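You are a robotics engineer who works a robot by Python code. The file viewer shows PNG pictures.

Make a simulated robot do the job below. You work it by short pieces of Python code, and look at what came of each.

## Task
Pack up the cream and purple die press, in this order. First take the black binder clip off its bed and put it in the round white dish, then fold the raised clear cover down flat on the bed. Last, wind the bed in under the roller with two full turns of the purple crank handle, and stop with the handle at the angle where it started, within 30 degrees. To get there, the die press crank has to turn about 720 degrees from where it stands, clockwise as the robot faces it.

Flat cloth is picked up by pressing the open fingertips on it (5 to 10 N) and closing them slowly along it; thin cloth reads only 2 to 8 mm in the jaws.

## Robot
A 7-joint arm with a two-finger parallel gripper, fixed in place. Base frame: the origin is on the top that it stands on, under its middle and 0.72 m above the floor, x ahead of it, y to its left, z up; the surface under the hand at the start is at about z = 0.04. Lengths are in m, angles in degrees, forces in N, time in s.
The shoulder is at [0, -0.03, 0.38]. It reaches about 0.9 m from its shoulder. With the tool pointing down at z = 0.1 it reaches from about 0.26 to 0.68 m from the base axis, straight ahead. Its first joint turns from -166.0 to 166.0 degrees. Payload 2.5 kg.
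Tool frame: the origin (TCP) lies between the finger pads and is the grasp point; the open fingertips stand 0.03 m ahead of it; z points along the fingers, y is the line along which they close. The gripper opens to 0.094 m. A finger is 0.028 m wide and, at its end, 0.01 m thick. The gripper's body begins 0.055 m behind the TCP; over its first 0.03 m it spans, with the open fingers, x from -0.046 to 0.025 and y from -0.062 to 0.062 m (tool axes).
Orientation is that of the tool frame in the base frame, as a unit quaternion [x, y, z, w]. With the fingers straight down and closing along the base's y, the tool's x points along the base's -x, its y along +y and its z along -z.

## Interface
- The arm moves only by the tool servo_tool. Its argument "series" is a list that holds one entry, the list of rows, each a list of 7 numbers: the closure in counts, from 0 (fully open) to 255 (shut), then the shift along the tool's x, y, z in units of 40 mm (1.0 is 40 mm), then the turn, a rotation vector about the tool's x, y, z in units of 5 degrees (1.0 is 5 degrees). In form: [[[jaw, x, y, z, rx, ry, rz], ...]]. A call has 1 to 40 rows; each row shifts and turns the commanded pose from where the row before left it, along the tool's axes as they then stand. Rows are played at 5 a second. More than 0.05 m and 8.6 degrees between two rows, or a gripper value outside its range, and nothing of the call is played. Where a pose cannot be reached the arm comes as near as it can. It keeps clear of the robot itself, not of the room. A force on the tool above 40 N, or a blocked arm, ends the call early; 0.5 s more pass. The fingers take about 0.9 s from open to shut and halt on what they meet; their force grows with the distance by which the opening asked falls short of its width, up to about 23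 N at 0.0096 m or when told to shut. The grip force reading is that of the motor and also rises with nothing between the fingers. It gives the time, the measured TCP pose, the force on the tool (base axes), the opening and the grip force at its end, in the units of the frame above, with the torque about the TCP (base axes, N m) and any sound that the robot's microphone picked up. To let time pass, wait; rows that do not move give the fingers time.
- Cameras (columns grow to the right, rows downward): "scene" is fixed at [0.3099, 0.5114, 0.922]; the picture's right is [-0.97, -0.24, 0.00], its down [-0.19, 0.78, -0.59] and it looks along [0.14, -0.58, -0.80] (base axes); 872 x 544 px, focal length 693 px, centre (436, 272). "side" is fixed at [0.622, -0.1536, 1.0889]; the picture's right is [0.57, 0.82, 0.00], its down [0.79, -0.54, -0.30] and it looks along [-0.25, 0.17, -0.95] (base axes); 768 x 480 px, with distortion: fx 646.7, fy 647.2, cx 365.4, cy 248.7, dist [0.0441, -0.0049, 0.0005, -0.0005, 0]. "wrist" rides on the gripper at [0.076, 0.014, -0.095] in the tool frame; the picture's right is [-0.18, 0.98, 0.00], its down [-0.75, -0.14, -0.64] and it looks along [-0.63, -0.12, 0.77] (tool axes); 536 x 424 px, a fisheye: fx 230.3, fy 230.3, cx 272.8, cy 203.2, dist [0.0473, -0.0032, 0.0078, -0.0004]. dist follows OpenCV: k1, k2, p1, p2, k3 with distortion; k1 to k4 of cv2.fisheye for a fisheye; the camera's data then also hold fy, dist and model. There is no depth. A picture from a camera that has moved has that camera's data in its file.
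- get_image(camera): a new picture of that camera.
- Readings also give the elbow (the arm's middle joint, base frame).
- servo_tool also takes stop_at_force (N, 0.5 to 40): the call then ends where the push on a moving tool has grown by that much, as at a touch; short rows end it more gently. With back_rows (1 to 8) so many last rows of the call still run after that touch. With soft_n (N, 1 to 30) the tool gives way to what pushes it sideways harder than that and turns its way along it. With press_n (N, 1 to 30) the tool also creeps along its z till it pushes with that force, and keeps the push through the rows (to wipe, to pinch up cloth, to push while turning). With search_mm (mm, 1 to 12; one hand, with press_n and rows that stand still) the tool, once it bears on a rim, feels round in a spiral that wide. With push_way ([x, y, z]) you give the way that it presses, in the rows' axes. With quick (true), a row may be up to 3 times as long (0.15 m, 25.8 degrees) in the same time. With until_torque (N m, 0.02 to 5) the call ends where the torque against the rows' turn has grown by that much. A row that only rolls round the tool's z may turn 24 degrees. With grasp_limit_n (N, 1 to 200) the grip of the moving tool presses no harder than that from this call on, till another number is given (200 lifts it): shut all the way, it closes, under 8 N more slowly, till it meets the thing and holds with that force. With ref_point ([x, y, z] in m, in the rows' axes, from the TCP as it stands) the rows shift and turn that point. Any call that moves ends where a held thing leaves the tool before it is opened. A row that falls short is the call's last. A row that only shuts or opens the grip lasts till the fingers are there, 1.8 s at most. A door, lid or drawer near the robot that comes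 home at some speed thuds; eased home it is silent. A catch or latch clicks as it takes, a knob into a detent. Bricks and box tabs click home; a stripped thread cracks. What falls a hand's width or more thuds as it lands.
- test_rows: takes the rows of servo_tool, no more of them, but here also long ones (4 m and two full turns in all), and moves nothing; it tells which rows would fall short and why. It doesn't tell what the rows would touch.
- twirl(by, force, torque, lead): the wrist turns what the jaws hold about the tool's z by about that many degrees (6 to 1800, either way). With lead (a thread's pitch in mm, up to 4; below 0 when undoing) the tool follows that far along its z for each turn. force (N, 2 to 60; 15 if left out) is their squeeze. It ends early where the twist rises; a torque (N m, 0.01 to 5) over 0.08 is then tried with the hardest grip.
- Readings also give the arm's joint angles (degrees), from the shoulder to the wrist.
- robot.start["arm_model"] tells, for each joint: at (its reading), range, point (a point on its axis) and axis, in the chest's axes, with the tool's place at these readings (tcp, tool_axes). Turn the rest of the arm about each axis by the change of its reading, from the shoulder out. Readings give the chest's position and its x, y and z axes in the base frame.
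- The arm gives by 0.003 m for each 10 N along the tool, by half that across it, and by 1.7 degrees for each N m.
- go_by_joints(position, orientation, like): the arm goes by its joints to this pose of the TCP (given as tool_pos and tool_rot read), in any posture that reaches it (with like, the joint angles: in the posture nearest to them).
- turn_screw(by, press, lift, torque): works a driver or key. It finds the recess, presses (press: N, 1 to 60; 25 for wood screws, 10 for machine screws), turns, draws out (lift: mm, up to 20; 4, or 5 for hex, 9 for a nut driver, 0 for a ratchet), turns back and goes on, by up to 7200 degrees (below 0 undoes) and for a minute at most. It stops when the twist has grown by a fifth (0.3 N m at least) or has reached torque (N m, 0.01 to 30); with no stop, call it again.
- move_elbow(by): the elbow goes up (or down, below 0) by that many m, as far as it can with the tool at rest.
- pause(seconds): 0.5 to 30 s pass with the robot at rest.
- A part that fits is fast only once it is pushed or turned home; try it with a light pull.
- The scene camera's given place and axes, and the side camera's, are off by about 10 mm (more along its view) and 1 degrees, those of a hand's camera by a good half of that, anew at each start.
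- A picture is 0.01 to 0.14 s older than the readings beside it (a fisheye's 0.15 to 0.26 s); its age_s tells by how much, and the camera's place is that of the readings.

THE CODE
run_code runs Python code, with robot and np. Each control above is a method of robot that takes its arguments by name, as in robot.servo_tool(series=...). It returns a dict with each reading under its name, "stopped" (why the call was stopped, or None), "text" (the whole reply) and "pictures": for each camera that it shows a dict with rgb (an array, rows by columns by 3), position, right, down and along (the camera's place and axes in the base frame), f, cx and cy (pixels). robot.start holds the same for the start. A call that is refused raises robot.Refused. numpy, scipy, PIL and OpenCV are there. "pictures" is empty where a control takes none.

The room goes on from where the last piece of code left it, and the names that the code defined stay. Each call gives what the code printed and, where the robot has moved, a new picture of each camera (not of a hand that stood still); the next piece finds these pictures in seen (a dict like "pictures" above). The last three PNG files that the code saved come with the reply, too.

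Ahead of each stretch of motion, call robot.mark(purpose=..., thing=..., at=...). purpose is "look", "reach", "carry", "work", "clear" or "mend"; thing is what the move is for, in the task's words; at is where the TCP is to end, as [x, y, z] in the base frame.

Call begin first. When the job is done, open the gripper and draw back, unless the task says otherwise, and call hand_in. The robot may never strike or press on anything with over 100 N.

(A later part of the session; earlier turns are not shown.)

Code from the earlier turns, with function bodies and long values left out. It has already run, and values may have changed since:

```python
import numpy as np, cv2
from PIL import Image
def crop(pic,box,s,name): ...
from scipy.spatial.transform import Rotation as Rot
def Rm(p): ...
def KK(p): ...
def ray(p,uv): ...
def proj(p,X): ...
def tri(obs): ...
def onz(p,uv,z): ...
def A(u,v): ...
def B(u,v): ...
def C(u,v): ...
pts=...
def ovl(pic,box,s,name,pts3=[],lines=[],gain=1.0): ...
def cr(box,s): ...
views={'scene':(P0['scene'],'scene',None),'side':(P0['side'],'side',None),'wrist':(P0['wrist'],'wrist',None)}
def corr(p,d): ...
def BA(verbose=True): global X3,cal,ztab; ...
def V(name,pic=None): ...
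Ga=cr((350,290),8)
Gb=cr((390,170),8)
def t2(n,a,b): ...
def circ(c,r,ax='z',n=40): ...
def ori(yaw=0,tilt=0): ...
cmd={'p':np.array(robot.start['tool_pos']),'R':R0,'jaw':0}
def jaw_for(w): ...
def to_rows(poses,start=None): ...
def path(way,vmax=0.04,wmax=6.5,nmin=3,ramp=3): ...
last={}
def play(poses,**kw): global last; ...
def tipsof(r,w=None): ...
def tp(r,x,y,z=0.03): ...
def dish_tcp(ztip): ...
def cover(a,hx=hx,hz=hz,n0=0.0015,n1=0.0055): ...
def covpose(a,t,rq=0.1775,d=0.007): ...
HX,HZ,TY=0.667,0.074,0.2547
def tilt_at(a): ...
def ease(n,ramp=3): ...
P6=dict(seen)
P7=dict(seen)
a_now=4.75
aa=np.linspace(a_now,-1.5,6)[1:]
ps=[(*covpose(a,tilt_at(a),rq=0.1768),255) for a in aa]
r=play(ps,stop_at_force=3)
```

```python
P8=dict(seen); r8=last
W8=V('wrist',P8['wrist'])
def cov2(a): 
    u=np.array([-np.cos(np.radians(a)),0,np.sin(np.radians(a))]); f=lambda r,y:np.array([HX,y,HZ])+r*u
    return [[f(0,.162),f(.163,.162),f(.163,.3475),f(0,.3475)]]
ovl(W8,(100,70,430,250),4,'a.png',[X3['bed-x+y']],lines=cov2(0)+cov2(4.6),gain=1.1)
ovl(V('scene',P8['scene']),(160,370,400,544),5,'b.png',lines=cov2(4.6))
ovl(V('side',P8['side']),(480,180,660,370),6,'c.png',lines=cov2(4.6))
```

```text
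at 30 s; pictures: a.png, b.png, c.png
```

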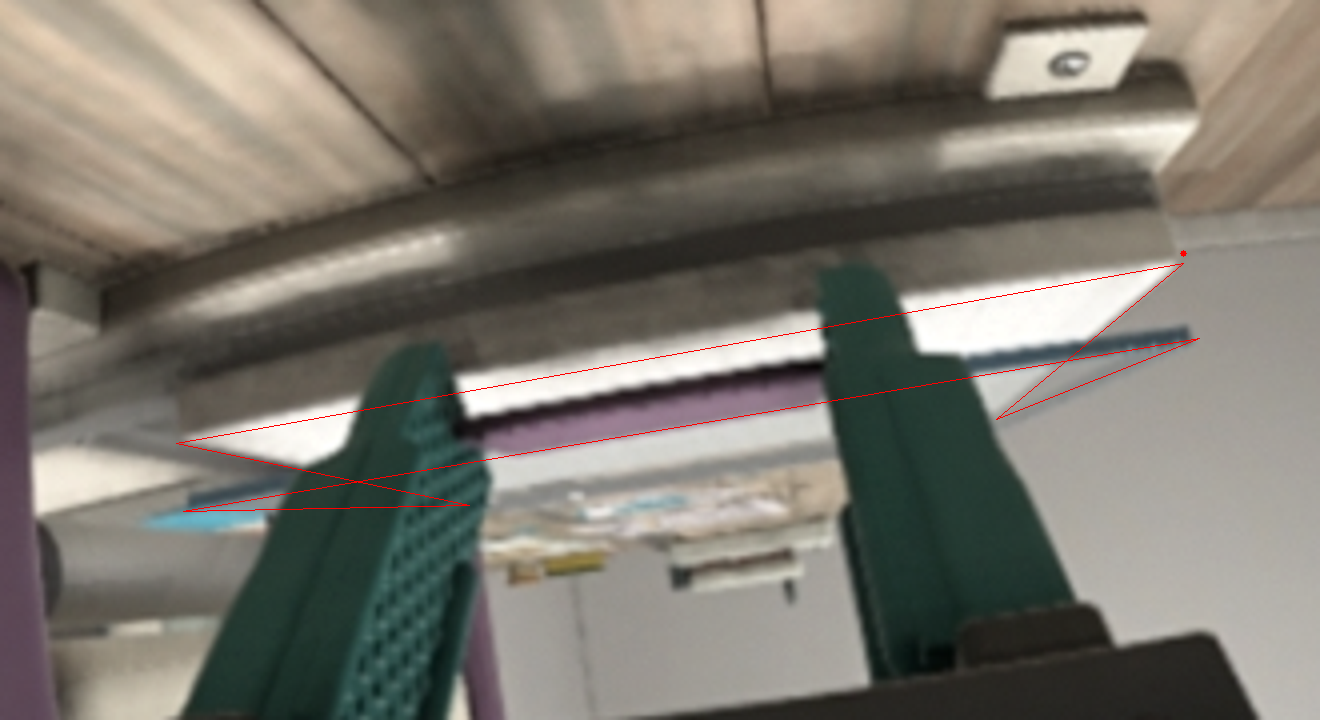

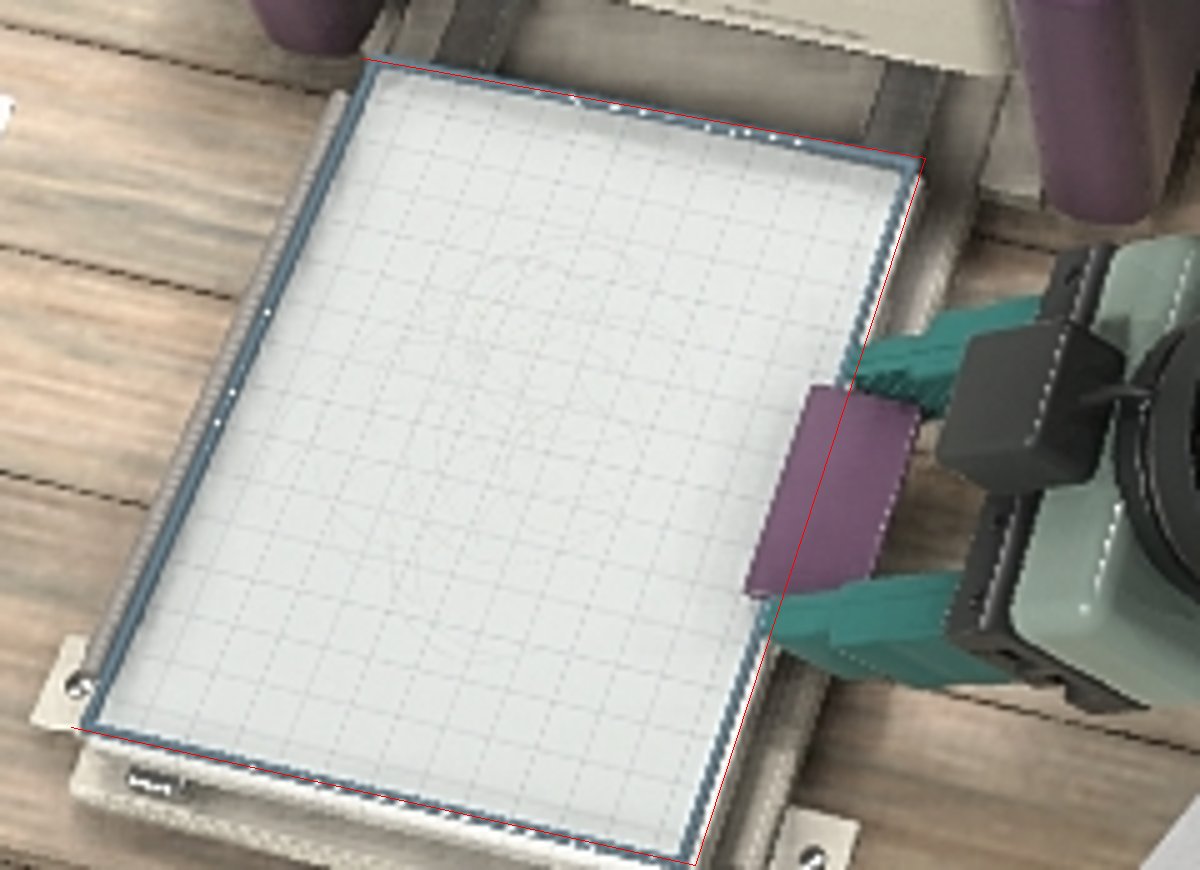

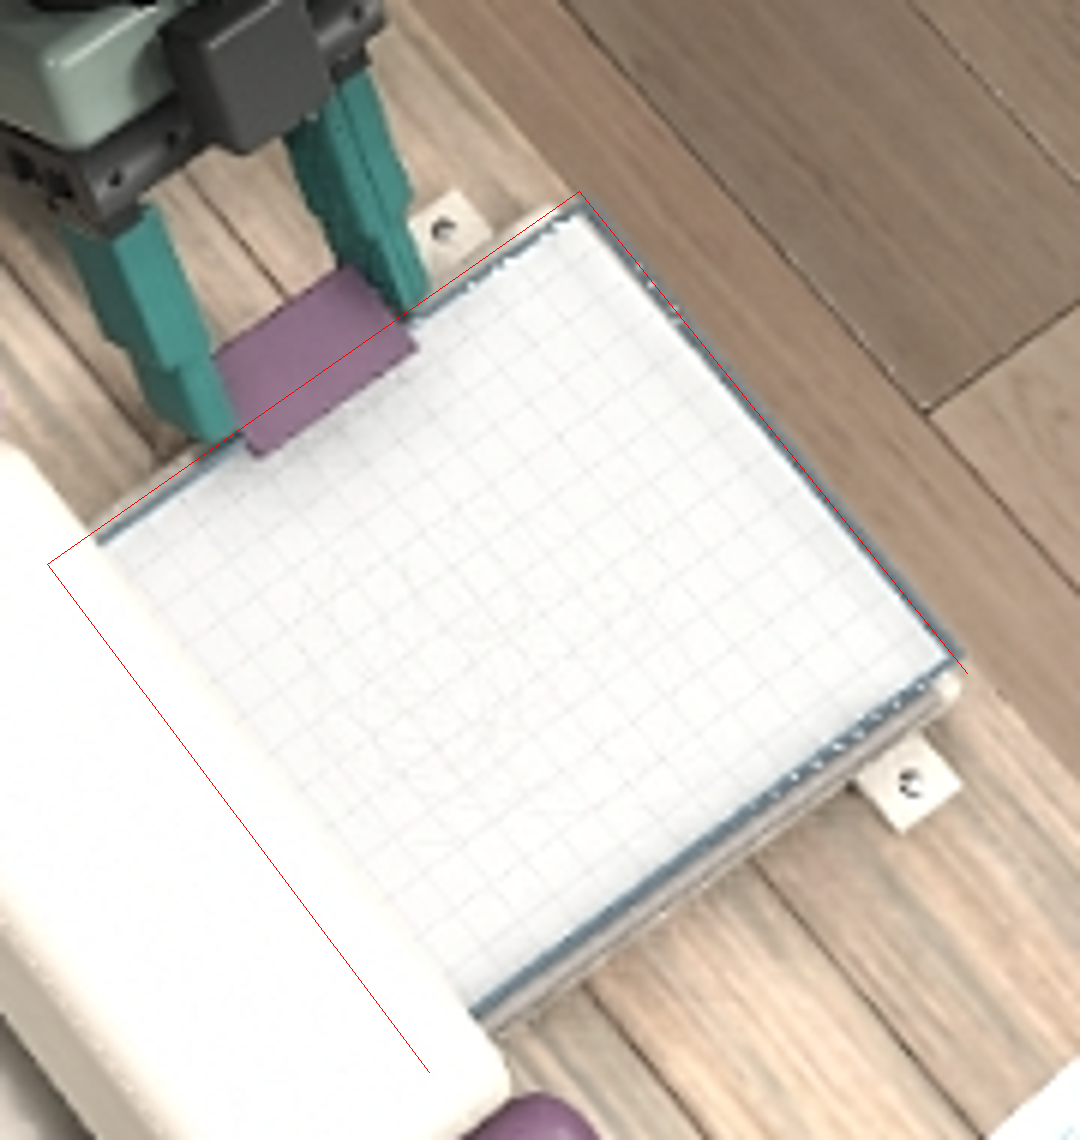

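```python
a_now=4.55
cmd.update(p=covpose(a_now,tilt_at(a_now),rq=0.1768)[0],R=ori(0,tilt_at(a_now))); print(cmd['p'])
aa=np.linspace(a_now,0,5)[1:]
ps=[(*covpose(a,tilt_at(a),rq=0.1768),255) for a in aa]
r=play(ps+[ps[-1]]*2)
```

```text
[0.47392387 0.2547     0.10369827]
t: 31.6
tool_pos: [0.474, 0.2553, 0.0916]
tool_rot: [0.001, 0.911, 0.003, 0.413]
wrist_force: [0.4, 0.1, 7.9]
mean force: [1.48, -0.04, 7.57]
ft_torque: [-0.01, -0.1, 0.01]
opening: 0.0559
grip_force: 6.9
joint angles: [-80.2, 75.3, -48.9, 110.9, -3.3, -18.7, 75.9]
elbow: [0.0903, 0.3183, 0.4491]
joints allow a turn about the tool's z of: [260.0, -170.0]
chest position: [-0.0005, 0.0001, 0.3809]
chest axes: [[1.0, 0.0, 0.0001], [0.0, 1.0, 0.0001], [-0.0001, -0.0001, 1.0]]
heard: thud
err mm [0.9 0.6 2.2] deg 0.85
at 32 s; pictures: scene, wrist, side
```

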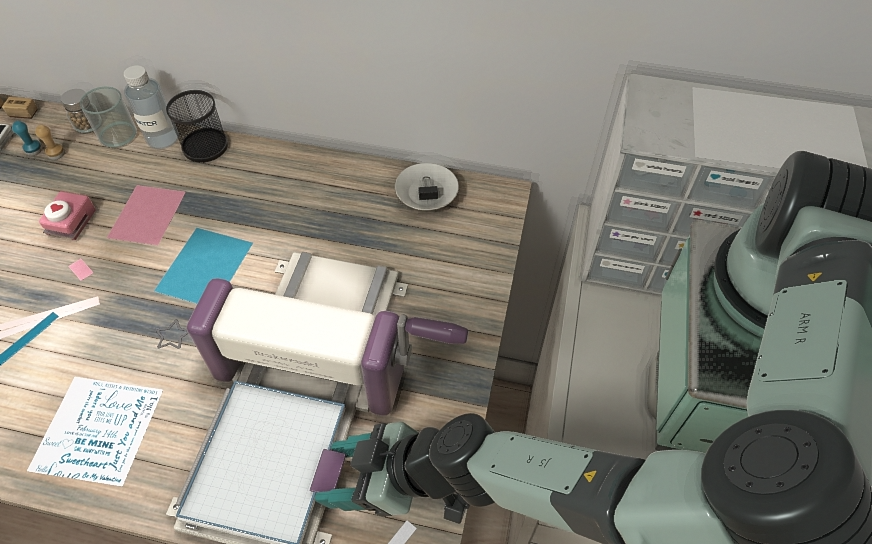

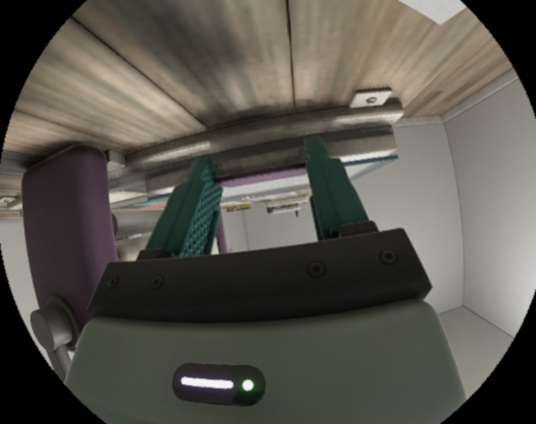

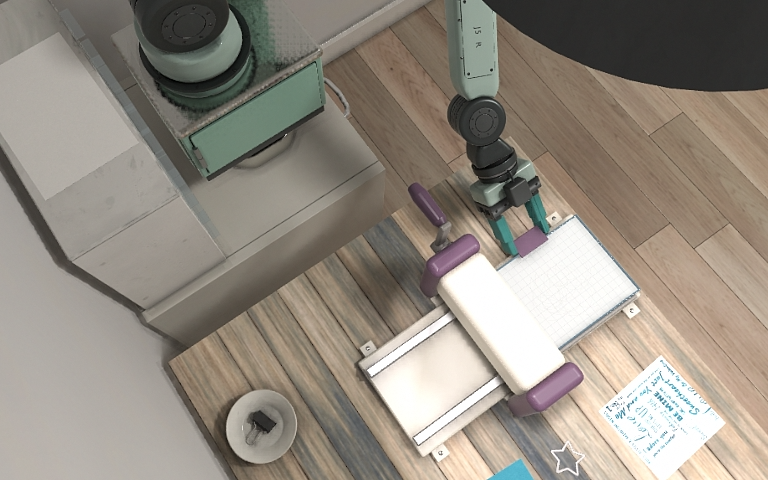

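```python
P9=dict(seen); r9=last
def tile(ims,name):
    h=max(i.shape[0] for i in ims); Image.fromarray(np.hstack([np.pad(i,((0,h-i.shape[0]),(0,0),(0,0))) for i in ims])).save(name)
hub=np.array([0.4285,0.110,0.150])
Lh=[circ(hub,0.014,'x')]
ims=[]
for P,y0 in((P6,235),(P8,265),(P9,280)):
    ovl(V('wrist',P['wrist']),(0,y0,90,y0+110),6,'t.png',[hub],gain=1.6); ims.append(np.array(Image.open('t.png')))
tile(ims,'a.png')
ovl(V('wrist',P9['wrist']),(100,70,430,250),4,'b.png',gain=1.2)
ovl(V('scene',P9['scene']),(380,300,470,380),12,'c.png',[hub],gain=1.5)
```

```text
at 32 s; pictures: a.png, b.png, c.png
```

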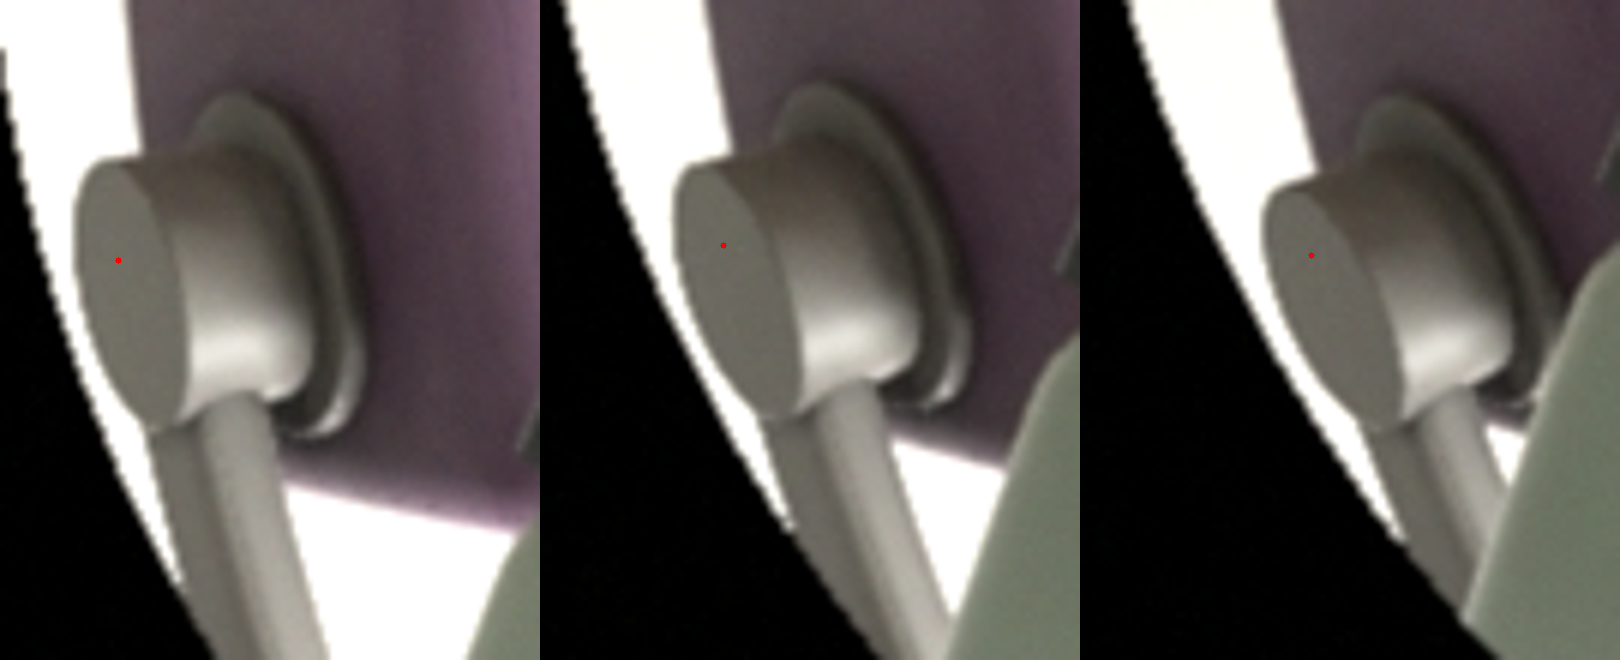

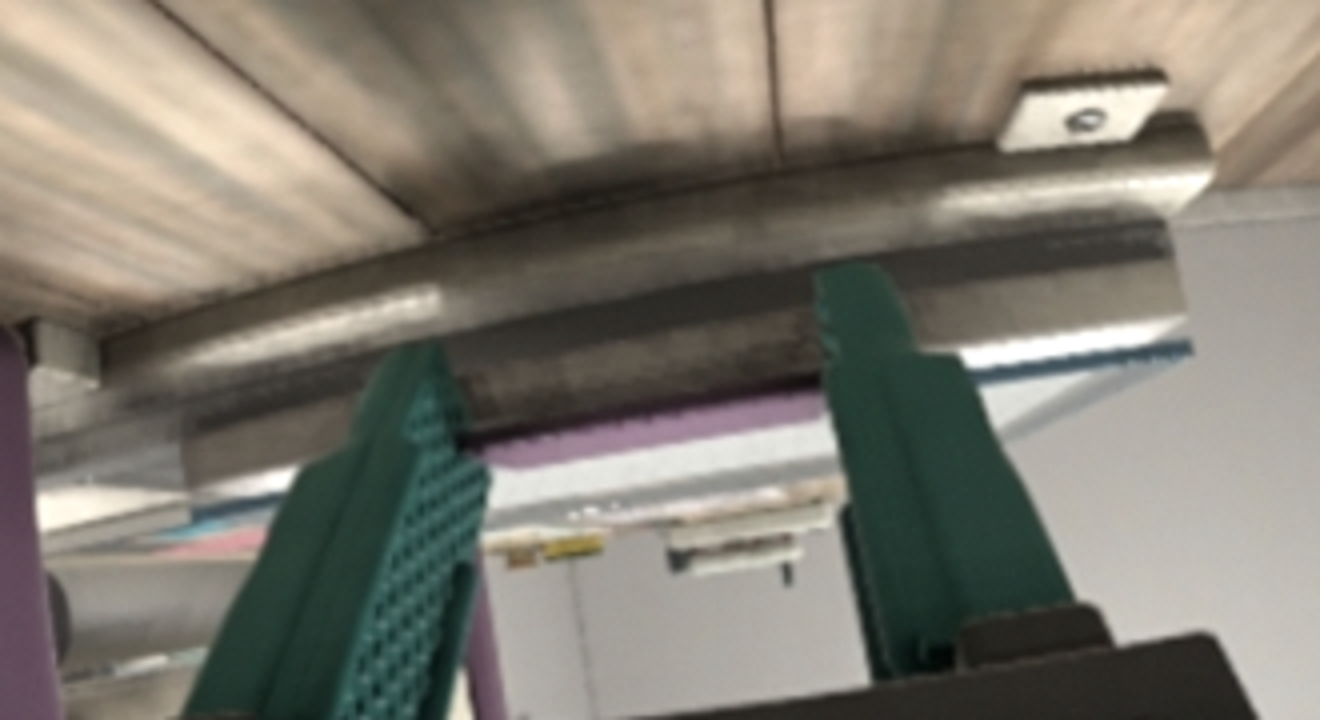

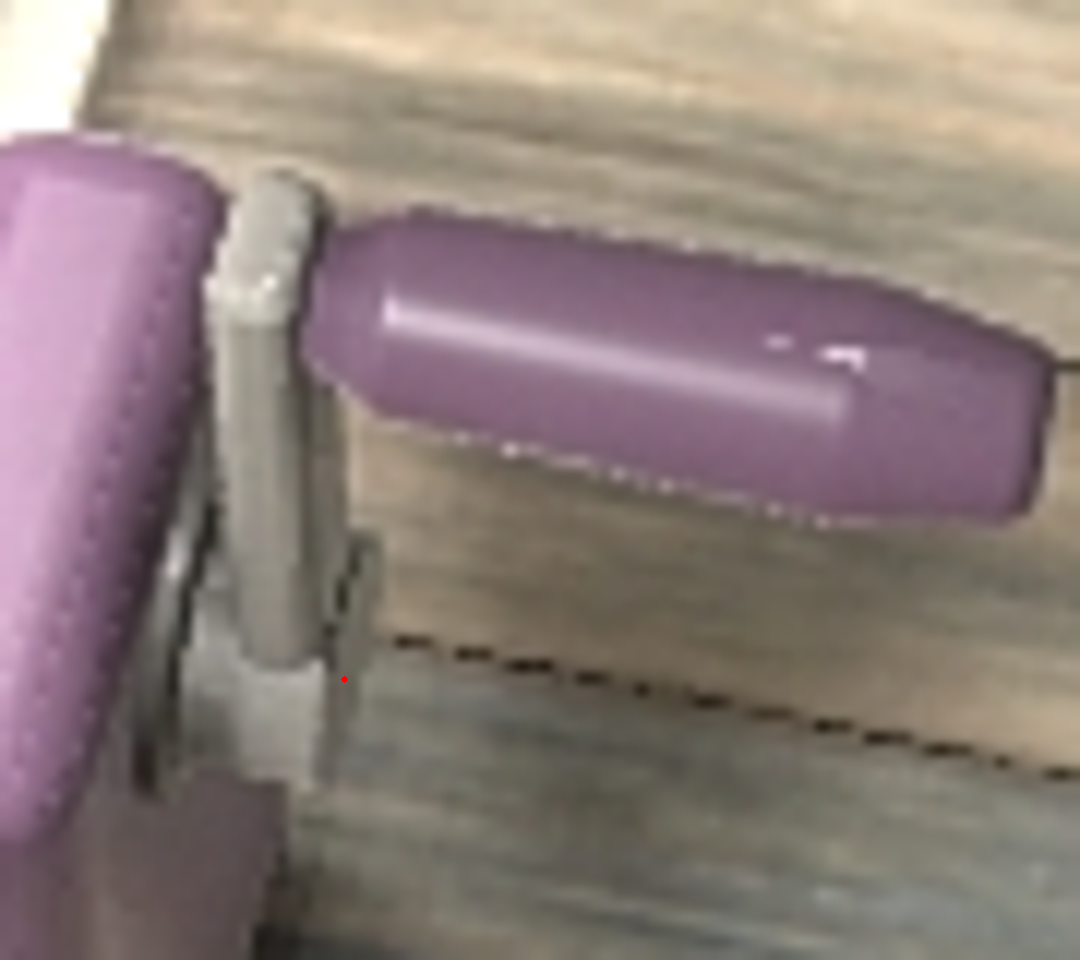

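```python
views['w6']=(P6['wrist'],'wrist',None);views['w8']=(P8['wrist'],'wrist',None);views['w9']=(P9['wrist'],'wrist',None)
Ma=cr((100,70),4); Mc=cr((380,300),12)
pts['hub']=dict(w6=cr((0,235),6)(132,297),w8=cr((0,265),6)(198,290),w9=cr((0,280),6)(255,310),scene=Mc(349,657))
pts['scr_-x+y']['w8']=Ma(1070,65);pts['scr_-x+y']['w9']=Ma(1086,120)
pts['bed-x+y']['w8']=Ma(1178,262);pts['bed-x+y']['w9']=Ma(1186,316)
pts['bed-x-y']=dict(scene=A(792,526),w8=Ma(184,441),w9=Ma(190,491))
pts['hand_end']=dict(scene=Ga(932,372),side=Gb(185,132))
pts['hand_root']=dict(scene=Ga(445,280),side=Gb(420,440))
BA(False)
for k in ['hub','hand_end','hand_root','bed-x+y','bed-x-y','bed+x-y','scr_-x+y','scr_-x-y','scr_+x-y','cov_bot+y']: print(k,X3[k].round(4))
print(ztab)
Vs={k:corr(v[0],cal[v[1]]) for k,v in views.items()}
print([np.round(proj(Vs[c],X3['hub'])-uv,1) for c,uv in pts['hub'].items()])
hub=X3['hub']
ovl(V('side',P9['side']),(390,170,500,300),8,'a.png',lines=[circ(hub,0.0145,'x'),circ(hub+[0.015,0,0],0.0145,'x'),circ([0.38,0.110,0.2297],0.0115,'x'),circ([0.415,0.110,0.2297],0.0105,'x')],gain=1.4)
ovl(V('scene',P9['scene']),(380,300,470,380),12,'b.png',lines=[circ(hub,0.0145,'x'),circ([0.38,0.110,0.2297],0.0115,'x'),circ([0.415,0.110,0.2297],0.0105,'x')],gain=1.5)
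ovl(V('scene',P9['scene']),(160,370,400,544),5,'c.png')
```

```text
hub [0.4283 0.1107 0.1551]
hand_end [0.3564 0.1107 0.2293]
hand_root [0.4293 0.1106 0.229 ]
bed-x+y [0.5086 0.3496 0.0729]
bed-x-y [0.5075 0.1616 0.0734]
bed+x-y [0.6618 0.1621 0.0717]
scr_-x+y [0.4875 0.3307 0.0438]
scr_-x-y [ 0.4865 -0.0595  0.042 ]
scr_+x-y [ 0.6821 -0.0601  0.0421]
cov_bot+y [0.6675 0.3473 0.0805]
0.03904207131506577
[array([-0.1,  2. ]), array([0.3, 0.1]), array([-0.6, -2. ]), array([-0.3,  0.3])]
at 32 s; pictures: a.png, b.png, c.png
```

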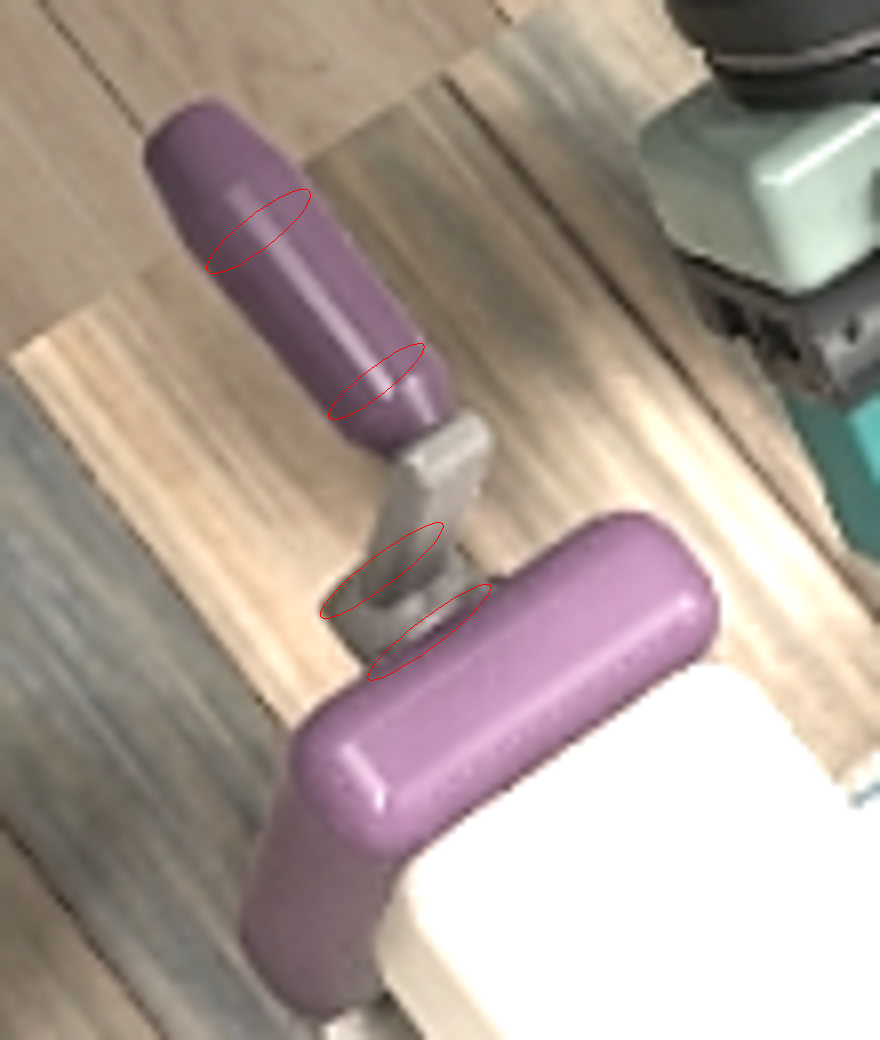

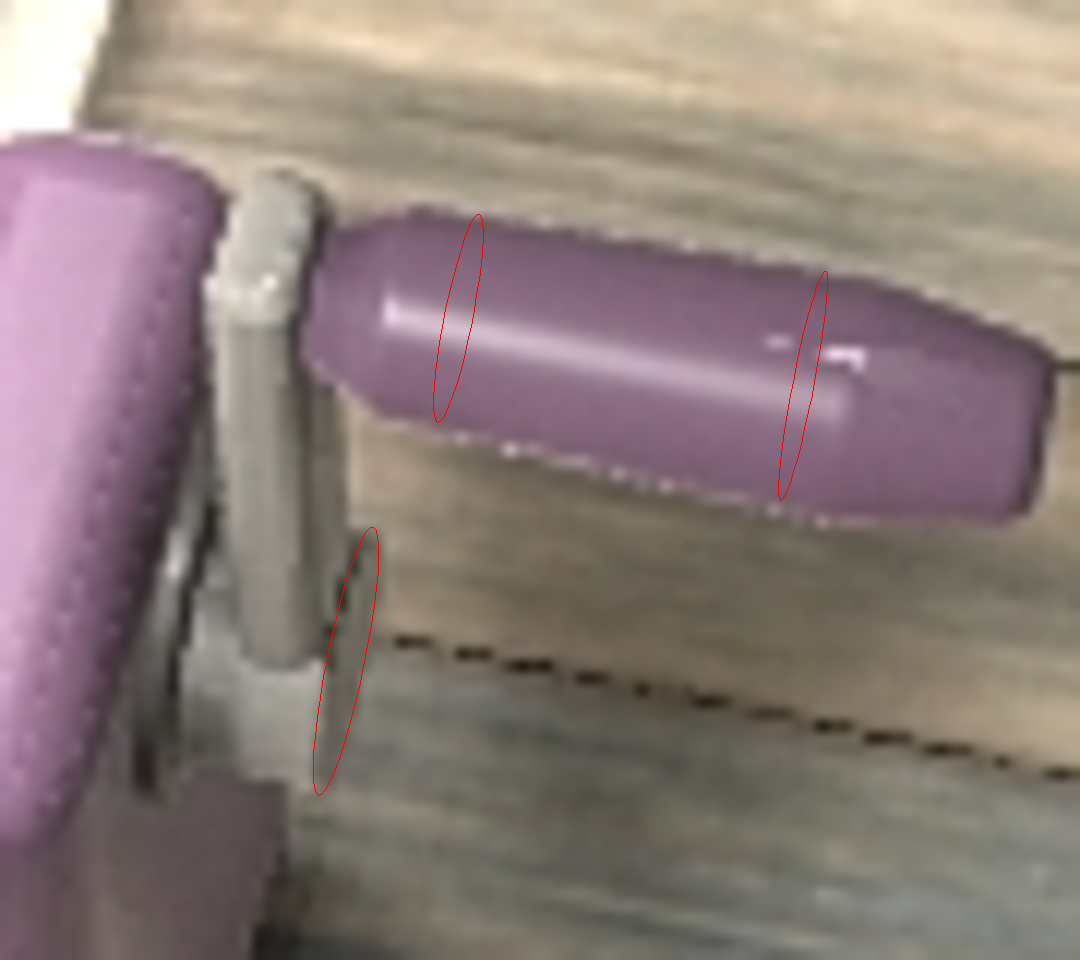

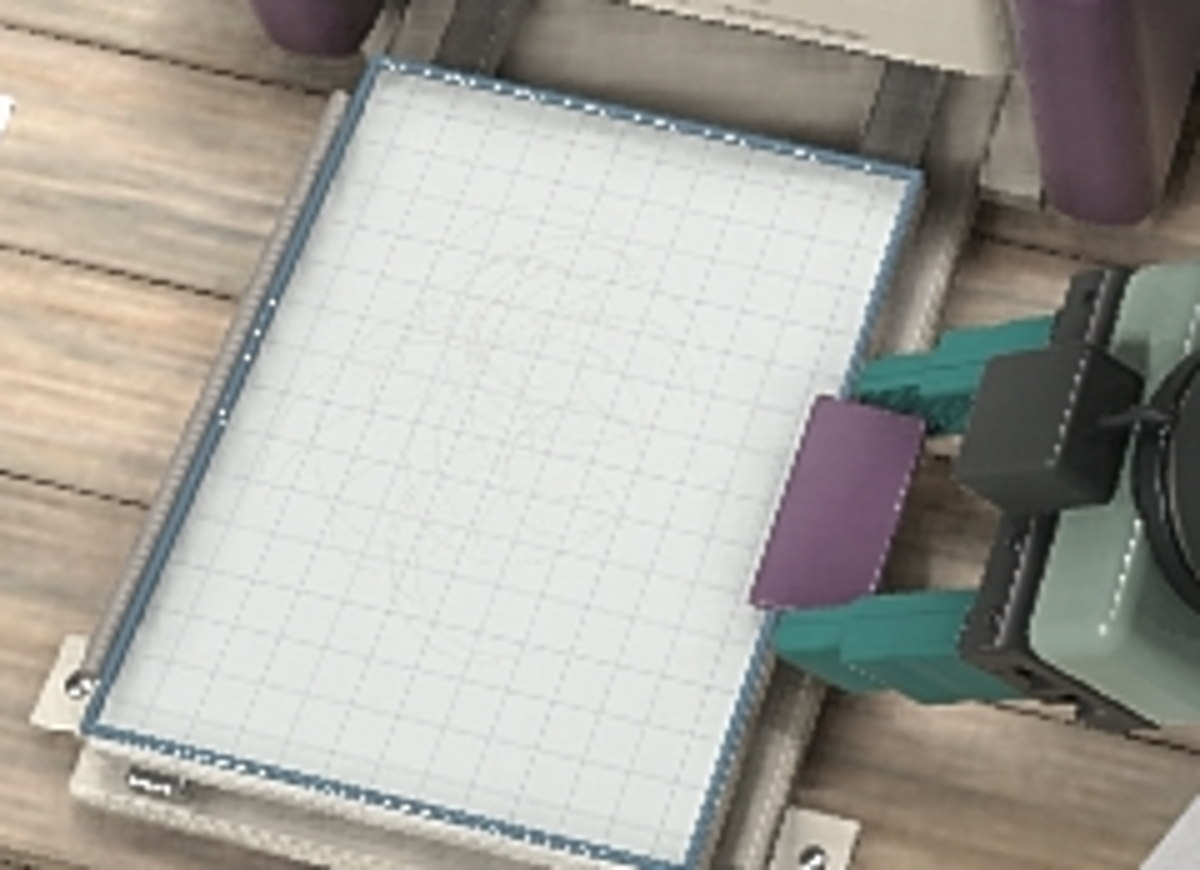

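```python
AM=robot.start['arm_model']; CH=np.array([-0.0005,0.0001,0.3809])
def fk(q):
    R=np.eye(3); t=np.zeros(3); ax=[];pt=[]
    for i in range(7):
        a=np.array(AM['axis'][i]);a=a/np.linalg.norm(a);p=np.array(AM['point'][i])
        ax.append(R@a);pt.append(R@p+t+CH)
        Ri=Rot.from_rotvec(a*np.radians(q[i]-AM['at'][i])).as_matrix()
        t=t+R@(p-Ri@p);R=R@Ri
    return R@np.array(AM['tcp'])+t+CH,Rot.from_matrix(R@np.array(AM['tool_axes']).T),ax,pt
def ik(q,p,R):
    q=np.array(q,float)
    for _ in range(40):
        x,Q,ax,pt=fk(q); e=np.r_[p-x,(R*Q.inv()).as_rotvec()]
        if np.abs(e).max()<1e-5:break
        J=np.array([np.r_[np.cross(a,x-c),a] for a,c in zip(ax,pt)]).T
        q+=np.degrees(J.T@np.linalg.solve(J@J.T+1e-5*np.eye(6),e))*0.7
    return q
CY,CZ,CR,GX=0.1103,0.1545,0.075,0.386
def crank(a,t,d=0.016,gx=None):
    G=np.array([GX if gx is None else gx,CY-CR*np.sin(np.radians(a)),CZ+CR*np.cos(np.radians(a))]);R=ori(0,t)
    return G-R.apply([0,0,0.03-d]),R
def approach(t):
    pc,Rk=crank(0,t); jo=jaw_for(0.07); save=dict(cmd); cmd['jaw']=jo
    p0=cmd['p']
    ps=path([(p0+[-0.025,0,0.035],ori(0,46),jo),((0.405,0.235,0.235),ori(0,(46+t)/2),jo),((0.375,0.165,0.305),ori(0,t+2),jaw_for(0.06)),(pc-Rk.apply([0,0,0.055]),Rk,jaw_for(0.055))])
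    cmd.update(save); return ps
for t in (10,15,22,32):
    q=np.array(r9['joint angles'])
    for p,R,j in approach(t): q=ik(q,p,R)
    Q=[]
    for a in range(0,721,15):
        q=ik(q,*crank(a,t));Q.append(q)
    Q=np.array(Q);print(t,Q.min(0).round(),Q.max(0).round(),np.abs(np.diff(Q,axis=0)).max(0).round(1))
    ps=approach(t); print(len(ps))
    rows=to_rows(ps+[(*crank(a,t),150) for a in np.linspace(0,720,40-len(ps))])
    print(robot.test_rows(series=[rows])['text'])
```

```text
10 [-45.  22. -19. 120.  -5.  -1.   6.] [-13.  46.  -2. 131.  15.  23.  28.] [3.6 3.3 1.8 1.4 1.6 3.2 3.2]
12
every row is in reach
15 [-50.  21. -24. 123.  -9.  -9.   9.] [-16.  46.  -5. 135.  17.  16.  30.] [4.5 3.5 2.4 1.5 2.1 3.4 3.2]
12
every row is in reach
22 [-56.  21. -27. 128. -20. -21.  22.] [-25.  48. -14. 139.   9.   6.  40.] [5.1 3.9 2.5 1.6 2.5 3.9 2.2]
12
every row is in reach
32 [-72.  27. -48. 132. -32. -40.  48.] [-51.  59. -34. 145.  -7.  -8.  62.] [3.4 4.6 1.7 1.7 2.9 4.9 1.4]
12
every row is in reach
at 32 s; pictures: scene, wrist, side
```

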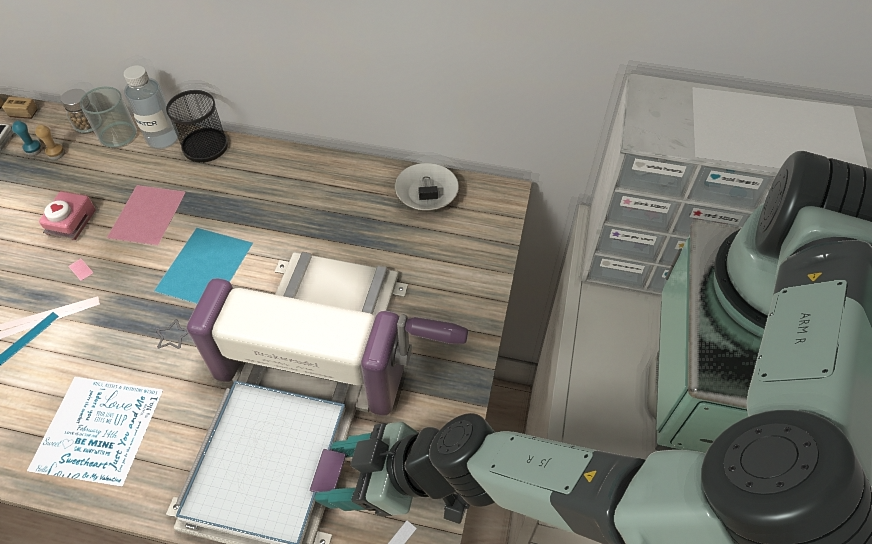

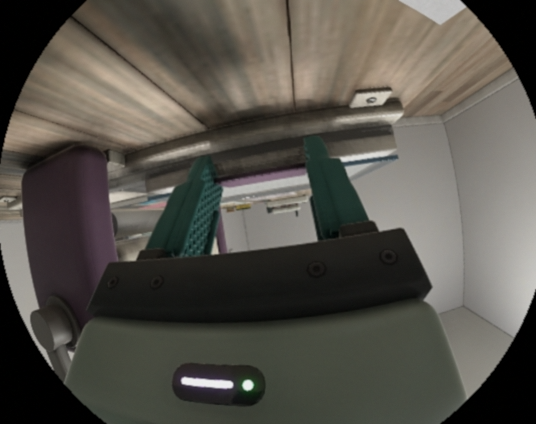

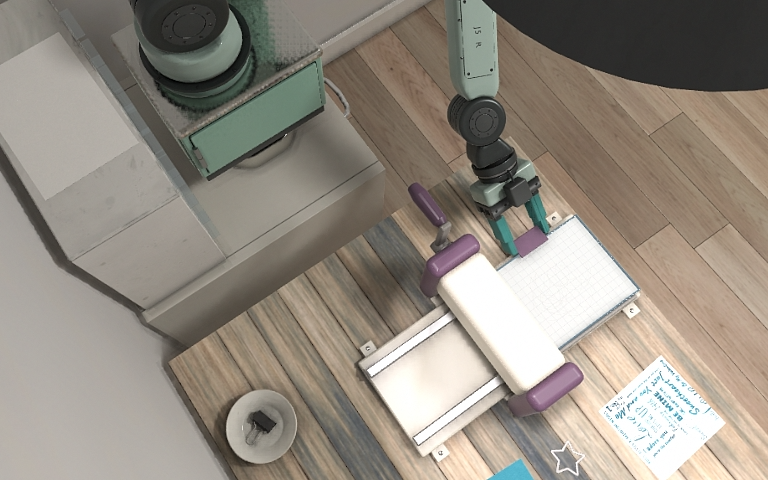

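```python
TT=16
def crank(a,t=TT,d=0.02):
    G=np.array([GX,CY-CR*np.sin(np.radians(a)),CZ+CR*np.cos(np.radians(a))]);R=ori(0,t)
    return G-R.apply([0,0,0.03-d]),R
jo=jaw_for(0.07); pc,Rk=crank(0); p0=cmd['p'].copy()
robot.mark(purpose='clear',thing='clear cover',at=(p0+[-0.025,0,0.035]).tolist())
r=play([(p0+[-0.0005,0,0.001],cmd['R'],jo)])
ps=path([(p0+[-0.03,0,0.035],ori(0,46),jo),((0.405,0.235,0.235),ori(0,31),jo),((0.376,0.165,0.30),ori(0,TT+2),jaw_for(0.06)),(pc-Rk.apply([0,0,0.055]),Rk,jaw_for(0.055))],vmax=0.035)
print(np.round([p[0] for p in ps],3))
robot.mark(purpose='reach',thing='purple crank handle',at=pc.tolist())
r=play(ps)
```

```text
t: 32.4
tool_pos: [0.4726, 0.2553, 0.0902]
tool_rot: [0.002, 0.912, 0.001, 0.409]
wrist_force: [0.8, -0.5, 0.1]
ft_torque: [-0.02, 0.04, 0.03]
opening: 0.0702
grip_force: 0.0
joint angles: [-80.0, 75.2, -48.5, 110.7, -3.6, -18.3, 75.9]
elbow: [0.0906, 0.32, 0.4484]
joints allow a turn about the tool's z of: [260.0, -170.0]
chest position: [-0.0005, 0.0001, 0.3809]
chest axes: [[1.0, 0.0, 0.0], [0.0, 1.0, 0.0], [0.0, 0.0, 1.0]]
err mm [-0.   0.6 -0.2] deg 0.4
[[0.467 0.255 0.096]
 [0.455 0.255 0.108]
 [0.441 0.255 0.127]
 [0.429 0.252 0.157]
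 [0.42  0.247 0.188]
 [0.411 0.24  0.218]
 [0.4   0.229 0.247]
 [0.391 0.211 0.272]
 [0.382 0.188 0.293]
 [0.374 0.158 0.3  ]
 [0.371 0.134 0.298]
 [0.369 0.118 0.295]
 [0.368 0.11  0.292]]
t: 35.9
tool_pos: [0.3674, 0.1108, 0.291]
tool_rot: [0.0, 0.99, 0.0, 0.143]
wrist_force: [0.7, -0.2, 1.5]
ft_torque: [0.02, 0.02, -0.02]
opening: 0.0594
grip_force: 0.0
joint angles: [-37.1, 13.4, -14.1, 130.8, -9.1, 21.4, 31.8]
elbow: [0.1027, 0.0341, 0.7284]
joints allow a turn about the tool's z of: [180.0, -260.0]
chest position: [-0.0005, 0.0001, 0.3809]
chest axes: [[1.0, 0.0, 0.0], [0.0, 1.0, 0.0], [0.0, 0.0, 1.0]]
err mm [-0.7  0.5 -1. ] deg 0.44
at 36 s; pictures: scene, wrist, side
```

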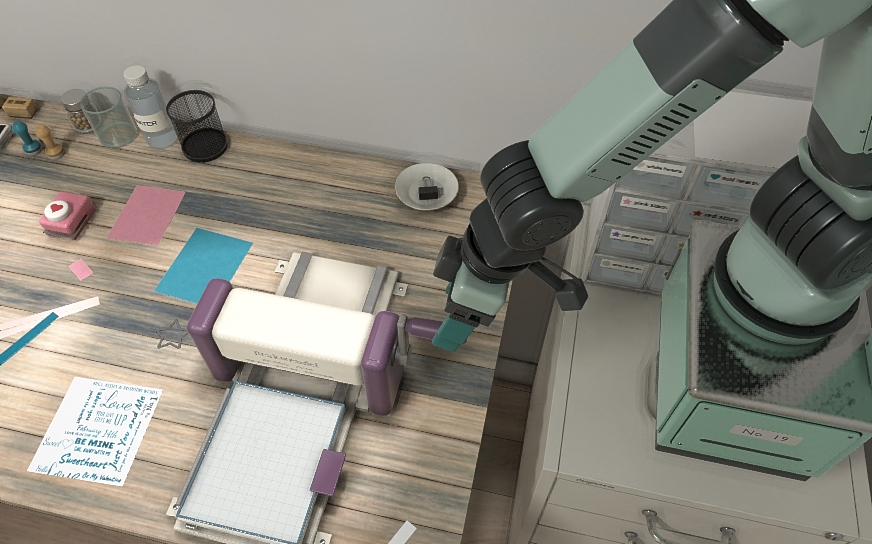

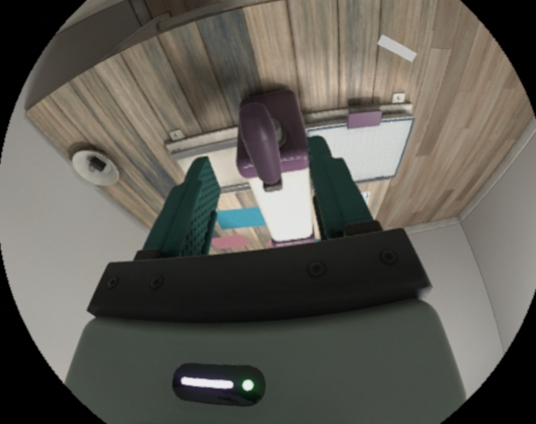

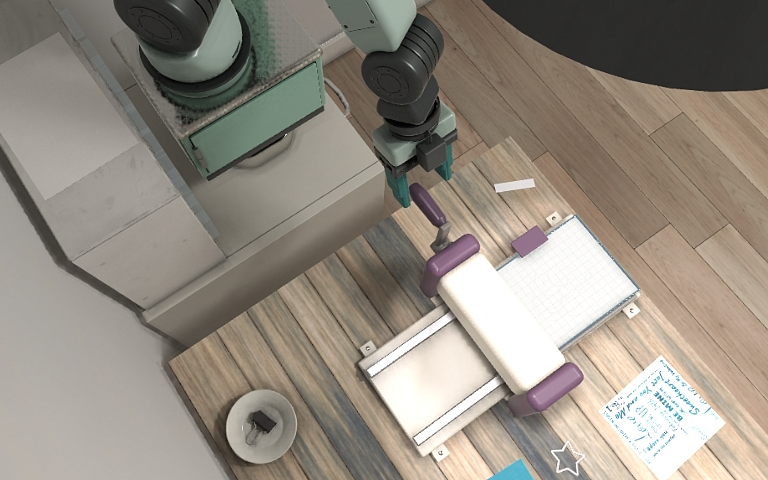

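```python
P10=dict(seen); r10=last
W10=V('wrist',P10['wrist']); S10=V('scene',P10['scene']); D10=V('side',P10['side'])
Lc_=[circ([0.357,0.1103,0.2295],0.008,'x'),circ([0.376,0.1103,0.2295],0.012,'x'),circ([0.42,0.1103,0.2295],0.0105,'x'),circ(hub,0.0145,'x')]
ovl(W10,(170,70,370,230),6,'a.png',tipsof(r10),lines=Lc_,gain=1.5)
R10=Rot.from_quat(r10['tool_rot']);p10=np.array(r10['tool_pos'])
box=[[p10+R10.apply([-0.046,y,z]) for y,z in((-.015,-.055),(.015,-.055),(.015,-.095),(-.015,-.095),(-.015,-.055))]]
ovl(S10,(380,200,520,370),6,'b.png',tipsof(r10),lines=box,gain=1.3)
ovl(D10,(360,100,480,270),6,'c.png',tipsof(r10),lines=box,gain=1.3)
Na=cr((160,370),5);Nb=cr((480,180),6)
for n,uv in dict(h_my=(377,62),f_my=(921,175),h_py=(86,729),f_py=(692,872)).items():
    print(n,[onz(S10,Na(*uv),z).round(4) for z in (0.078,)])
```

```text
h_my [array([0.6615, 0.1639, 0.078 ])]
f_my [array([0.5066, 0.1631, 0.078 ])]
h_py [array([0.6619, 0.3479, 0.078 ])]
f_py [array([0.5071, 0.3473, 0.078 ])]
at 36 s; pictures: a.png, b.png, c.png
```

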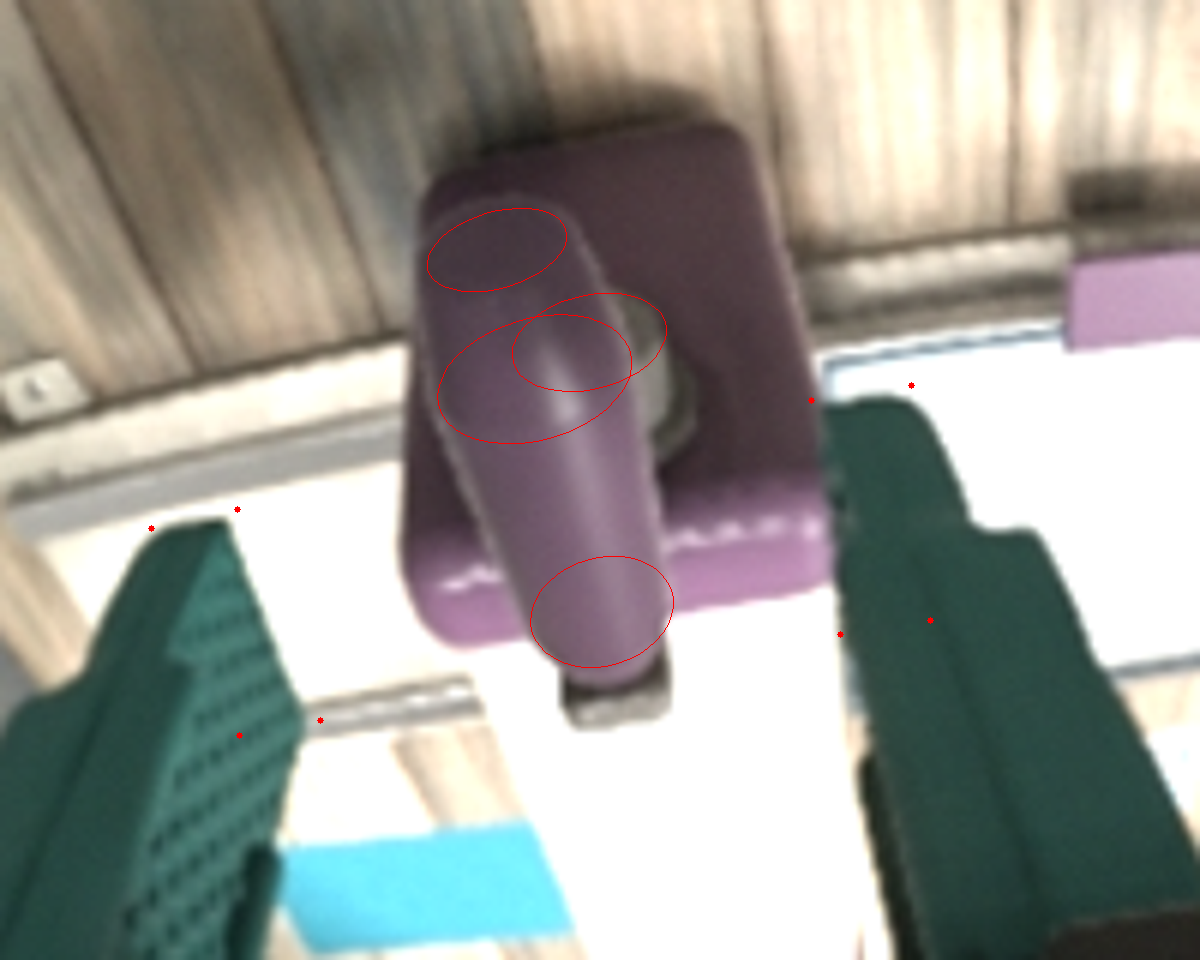

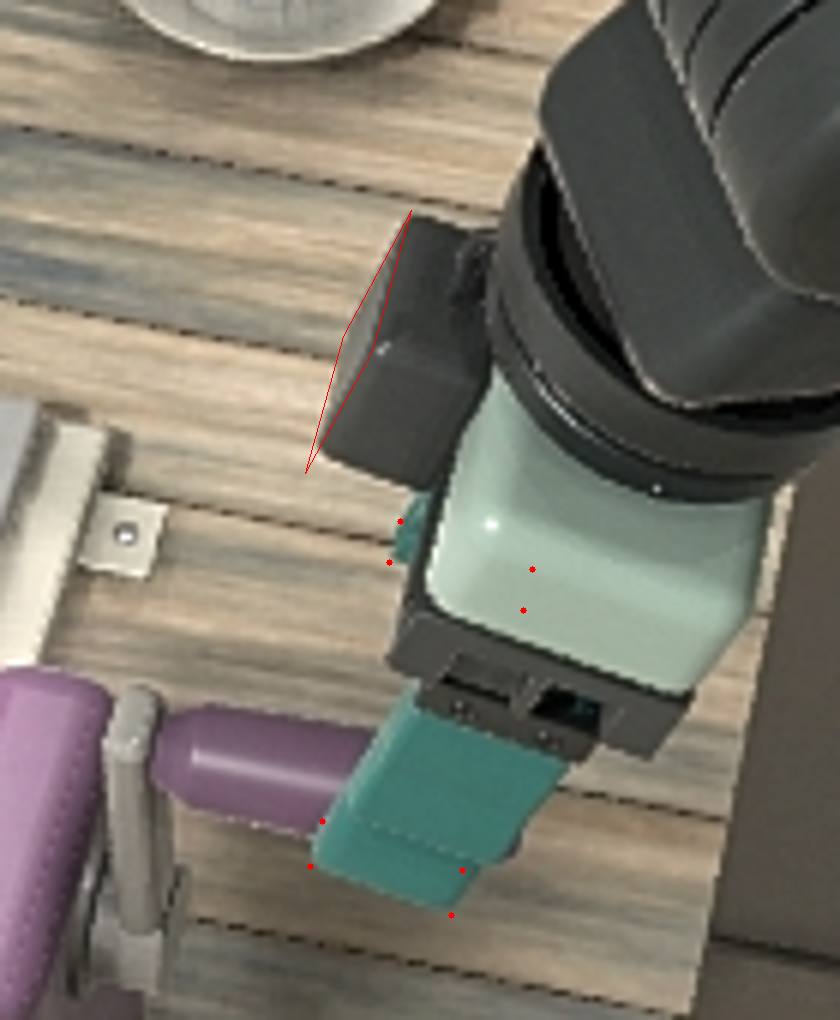

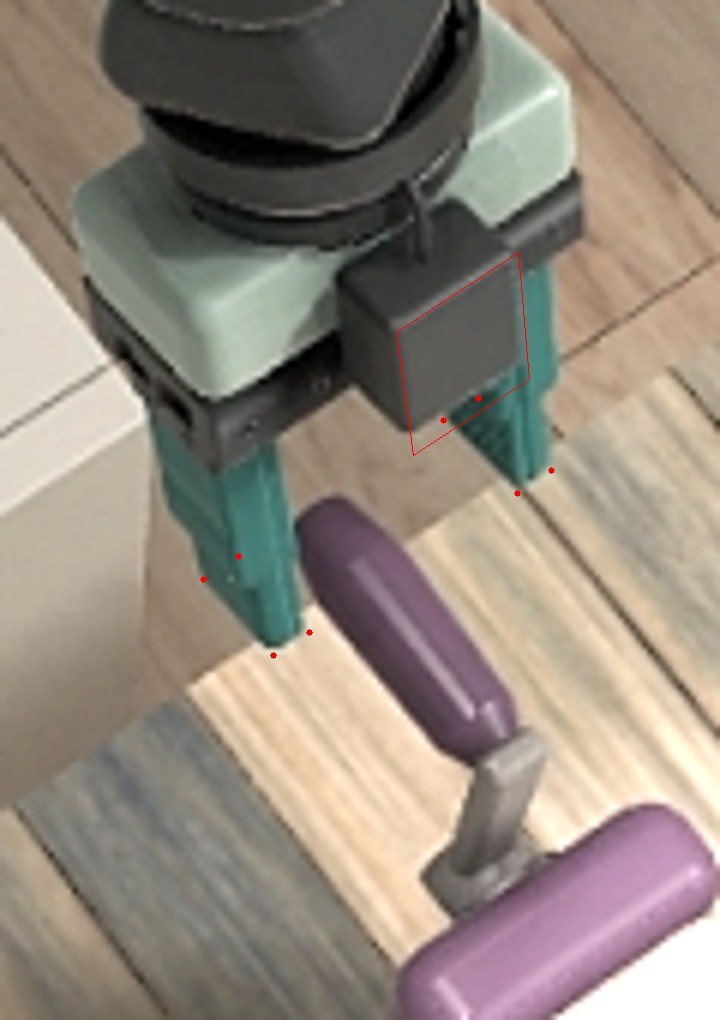

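```python
ps=path([(pc,Rk,jaw_for(0.05))],vmax=0.016,ramp=2)
r=play(ps)
if not r['stopped'] and np.linalg.norm(r['wrist_force'])<3:
    r=play([(pc,Rk,255)],grasp_limit_n=18)
```

```text
t: 37.5
tool_pos: [0.3831, 0.1103, 0.2355]
tool_rot: [0.0, 0.99, 0.0, 0.143]
wrist_force: [1.1, 0.0, -0.2]
ft_torque: [0.02, 0.07, -0.03]
opening: 0.051
grip_force: 0.0
joint angles: [-34.3, 22.5, -12.6, 130.6, -7.5, 12.4, 30.5]
elbow: [0.1483, 0.0611, 0.7028]
joints allow a turn about the tool's z of: [220.0, -260.0]
chest position: [-0.0005, 0.0001, 0.3809]
chest axes: [[1.0, 0.0, 0.0], [0.0, 1.0, 0.0], [0.0, 0.0, 1.0]]
err mm [-0.1  0.  -3.6] deg 0.44
t: 38.7
tool_pos: [0.3823, 0.1092, 0.2377]
tool_rot: [0.001, 0.99, -0.001, 0.143]
wrist_force: [0.3, -2.4, -0.5]
mean force: [0.13, -1.22, 0.07]
ft_torque: [0.05, 0.0, 0.05]
opening: 0.0278
grip_force: 18.1
joint angles: [-34.3, 22.5, -12.6, 130.6, -7.6, 12.4, 30.5]
elbow: [0.1483, 0.0611, 0.7028]
joints allow a turn about the tool's z of: [220.0, -260.0]
chest position: [-0.0005, 0.0001, 0.3809]
chest axes: [[1.0, 0.0, 0.0], [0.0, 1.0, 0.0], [0.0, 0.0, 1.0]]
err mm [-0.9 -1.1 -1.4] deg 0.47
at 39 s; pictures: scene, wrist, side
```

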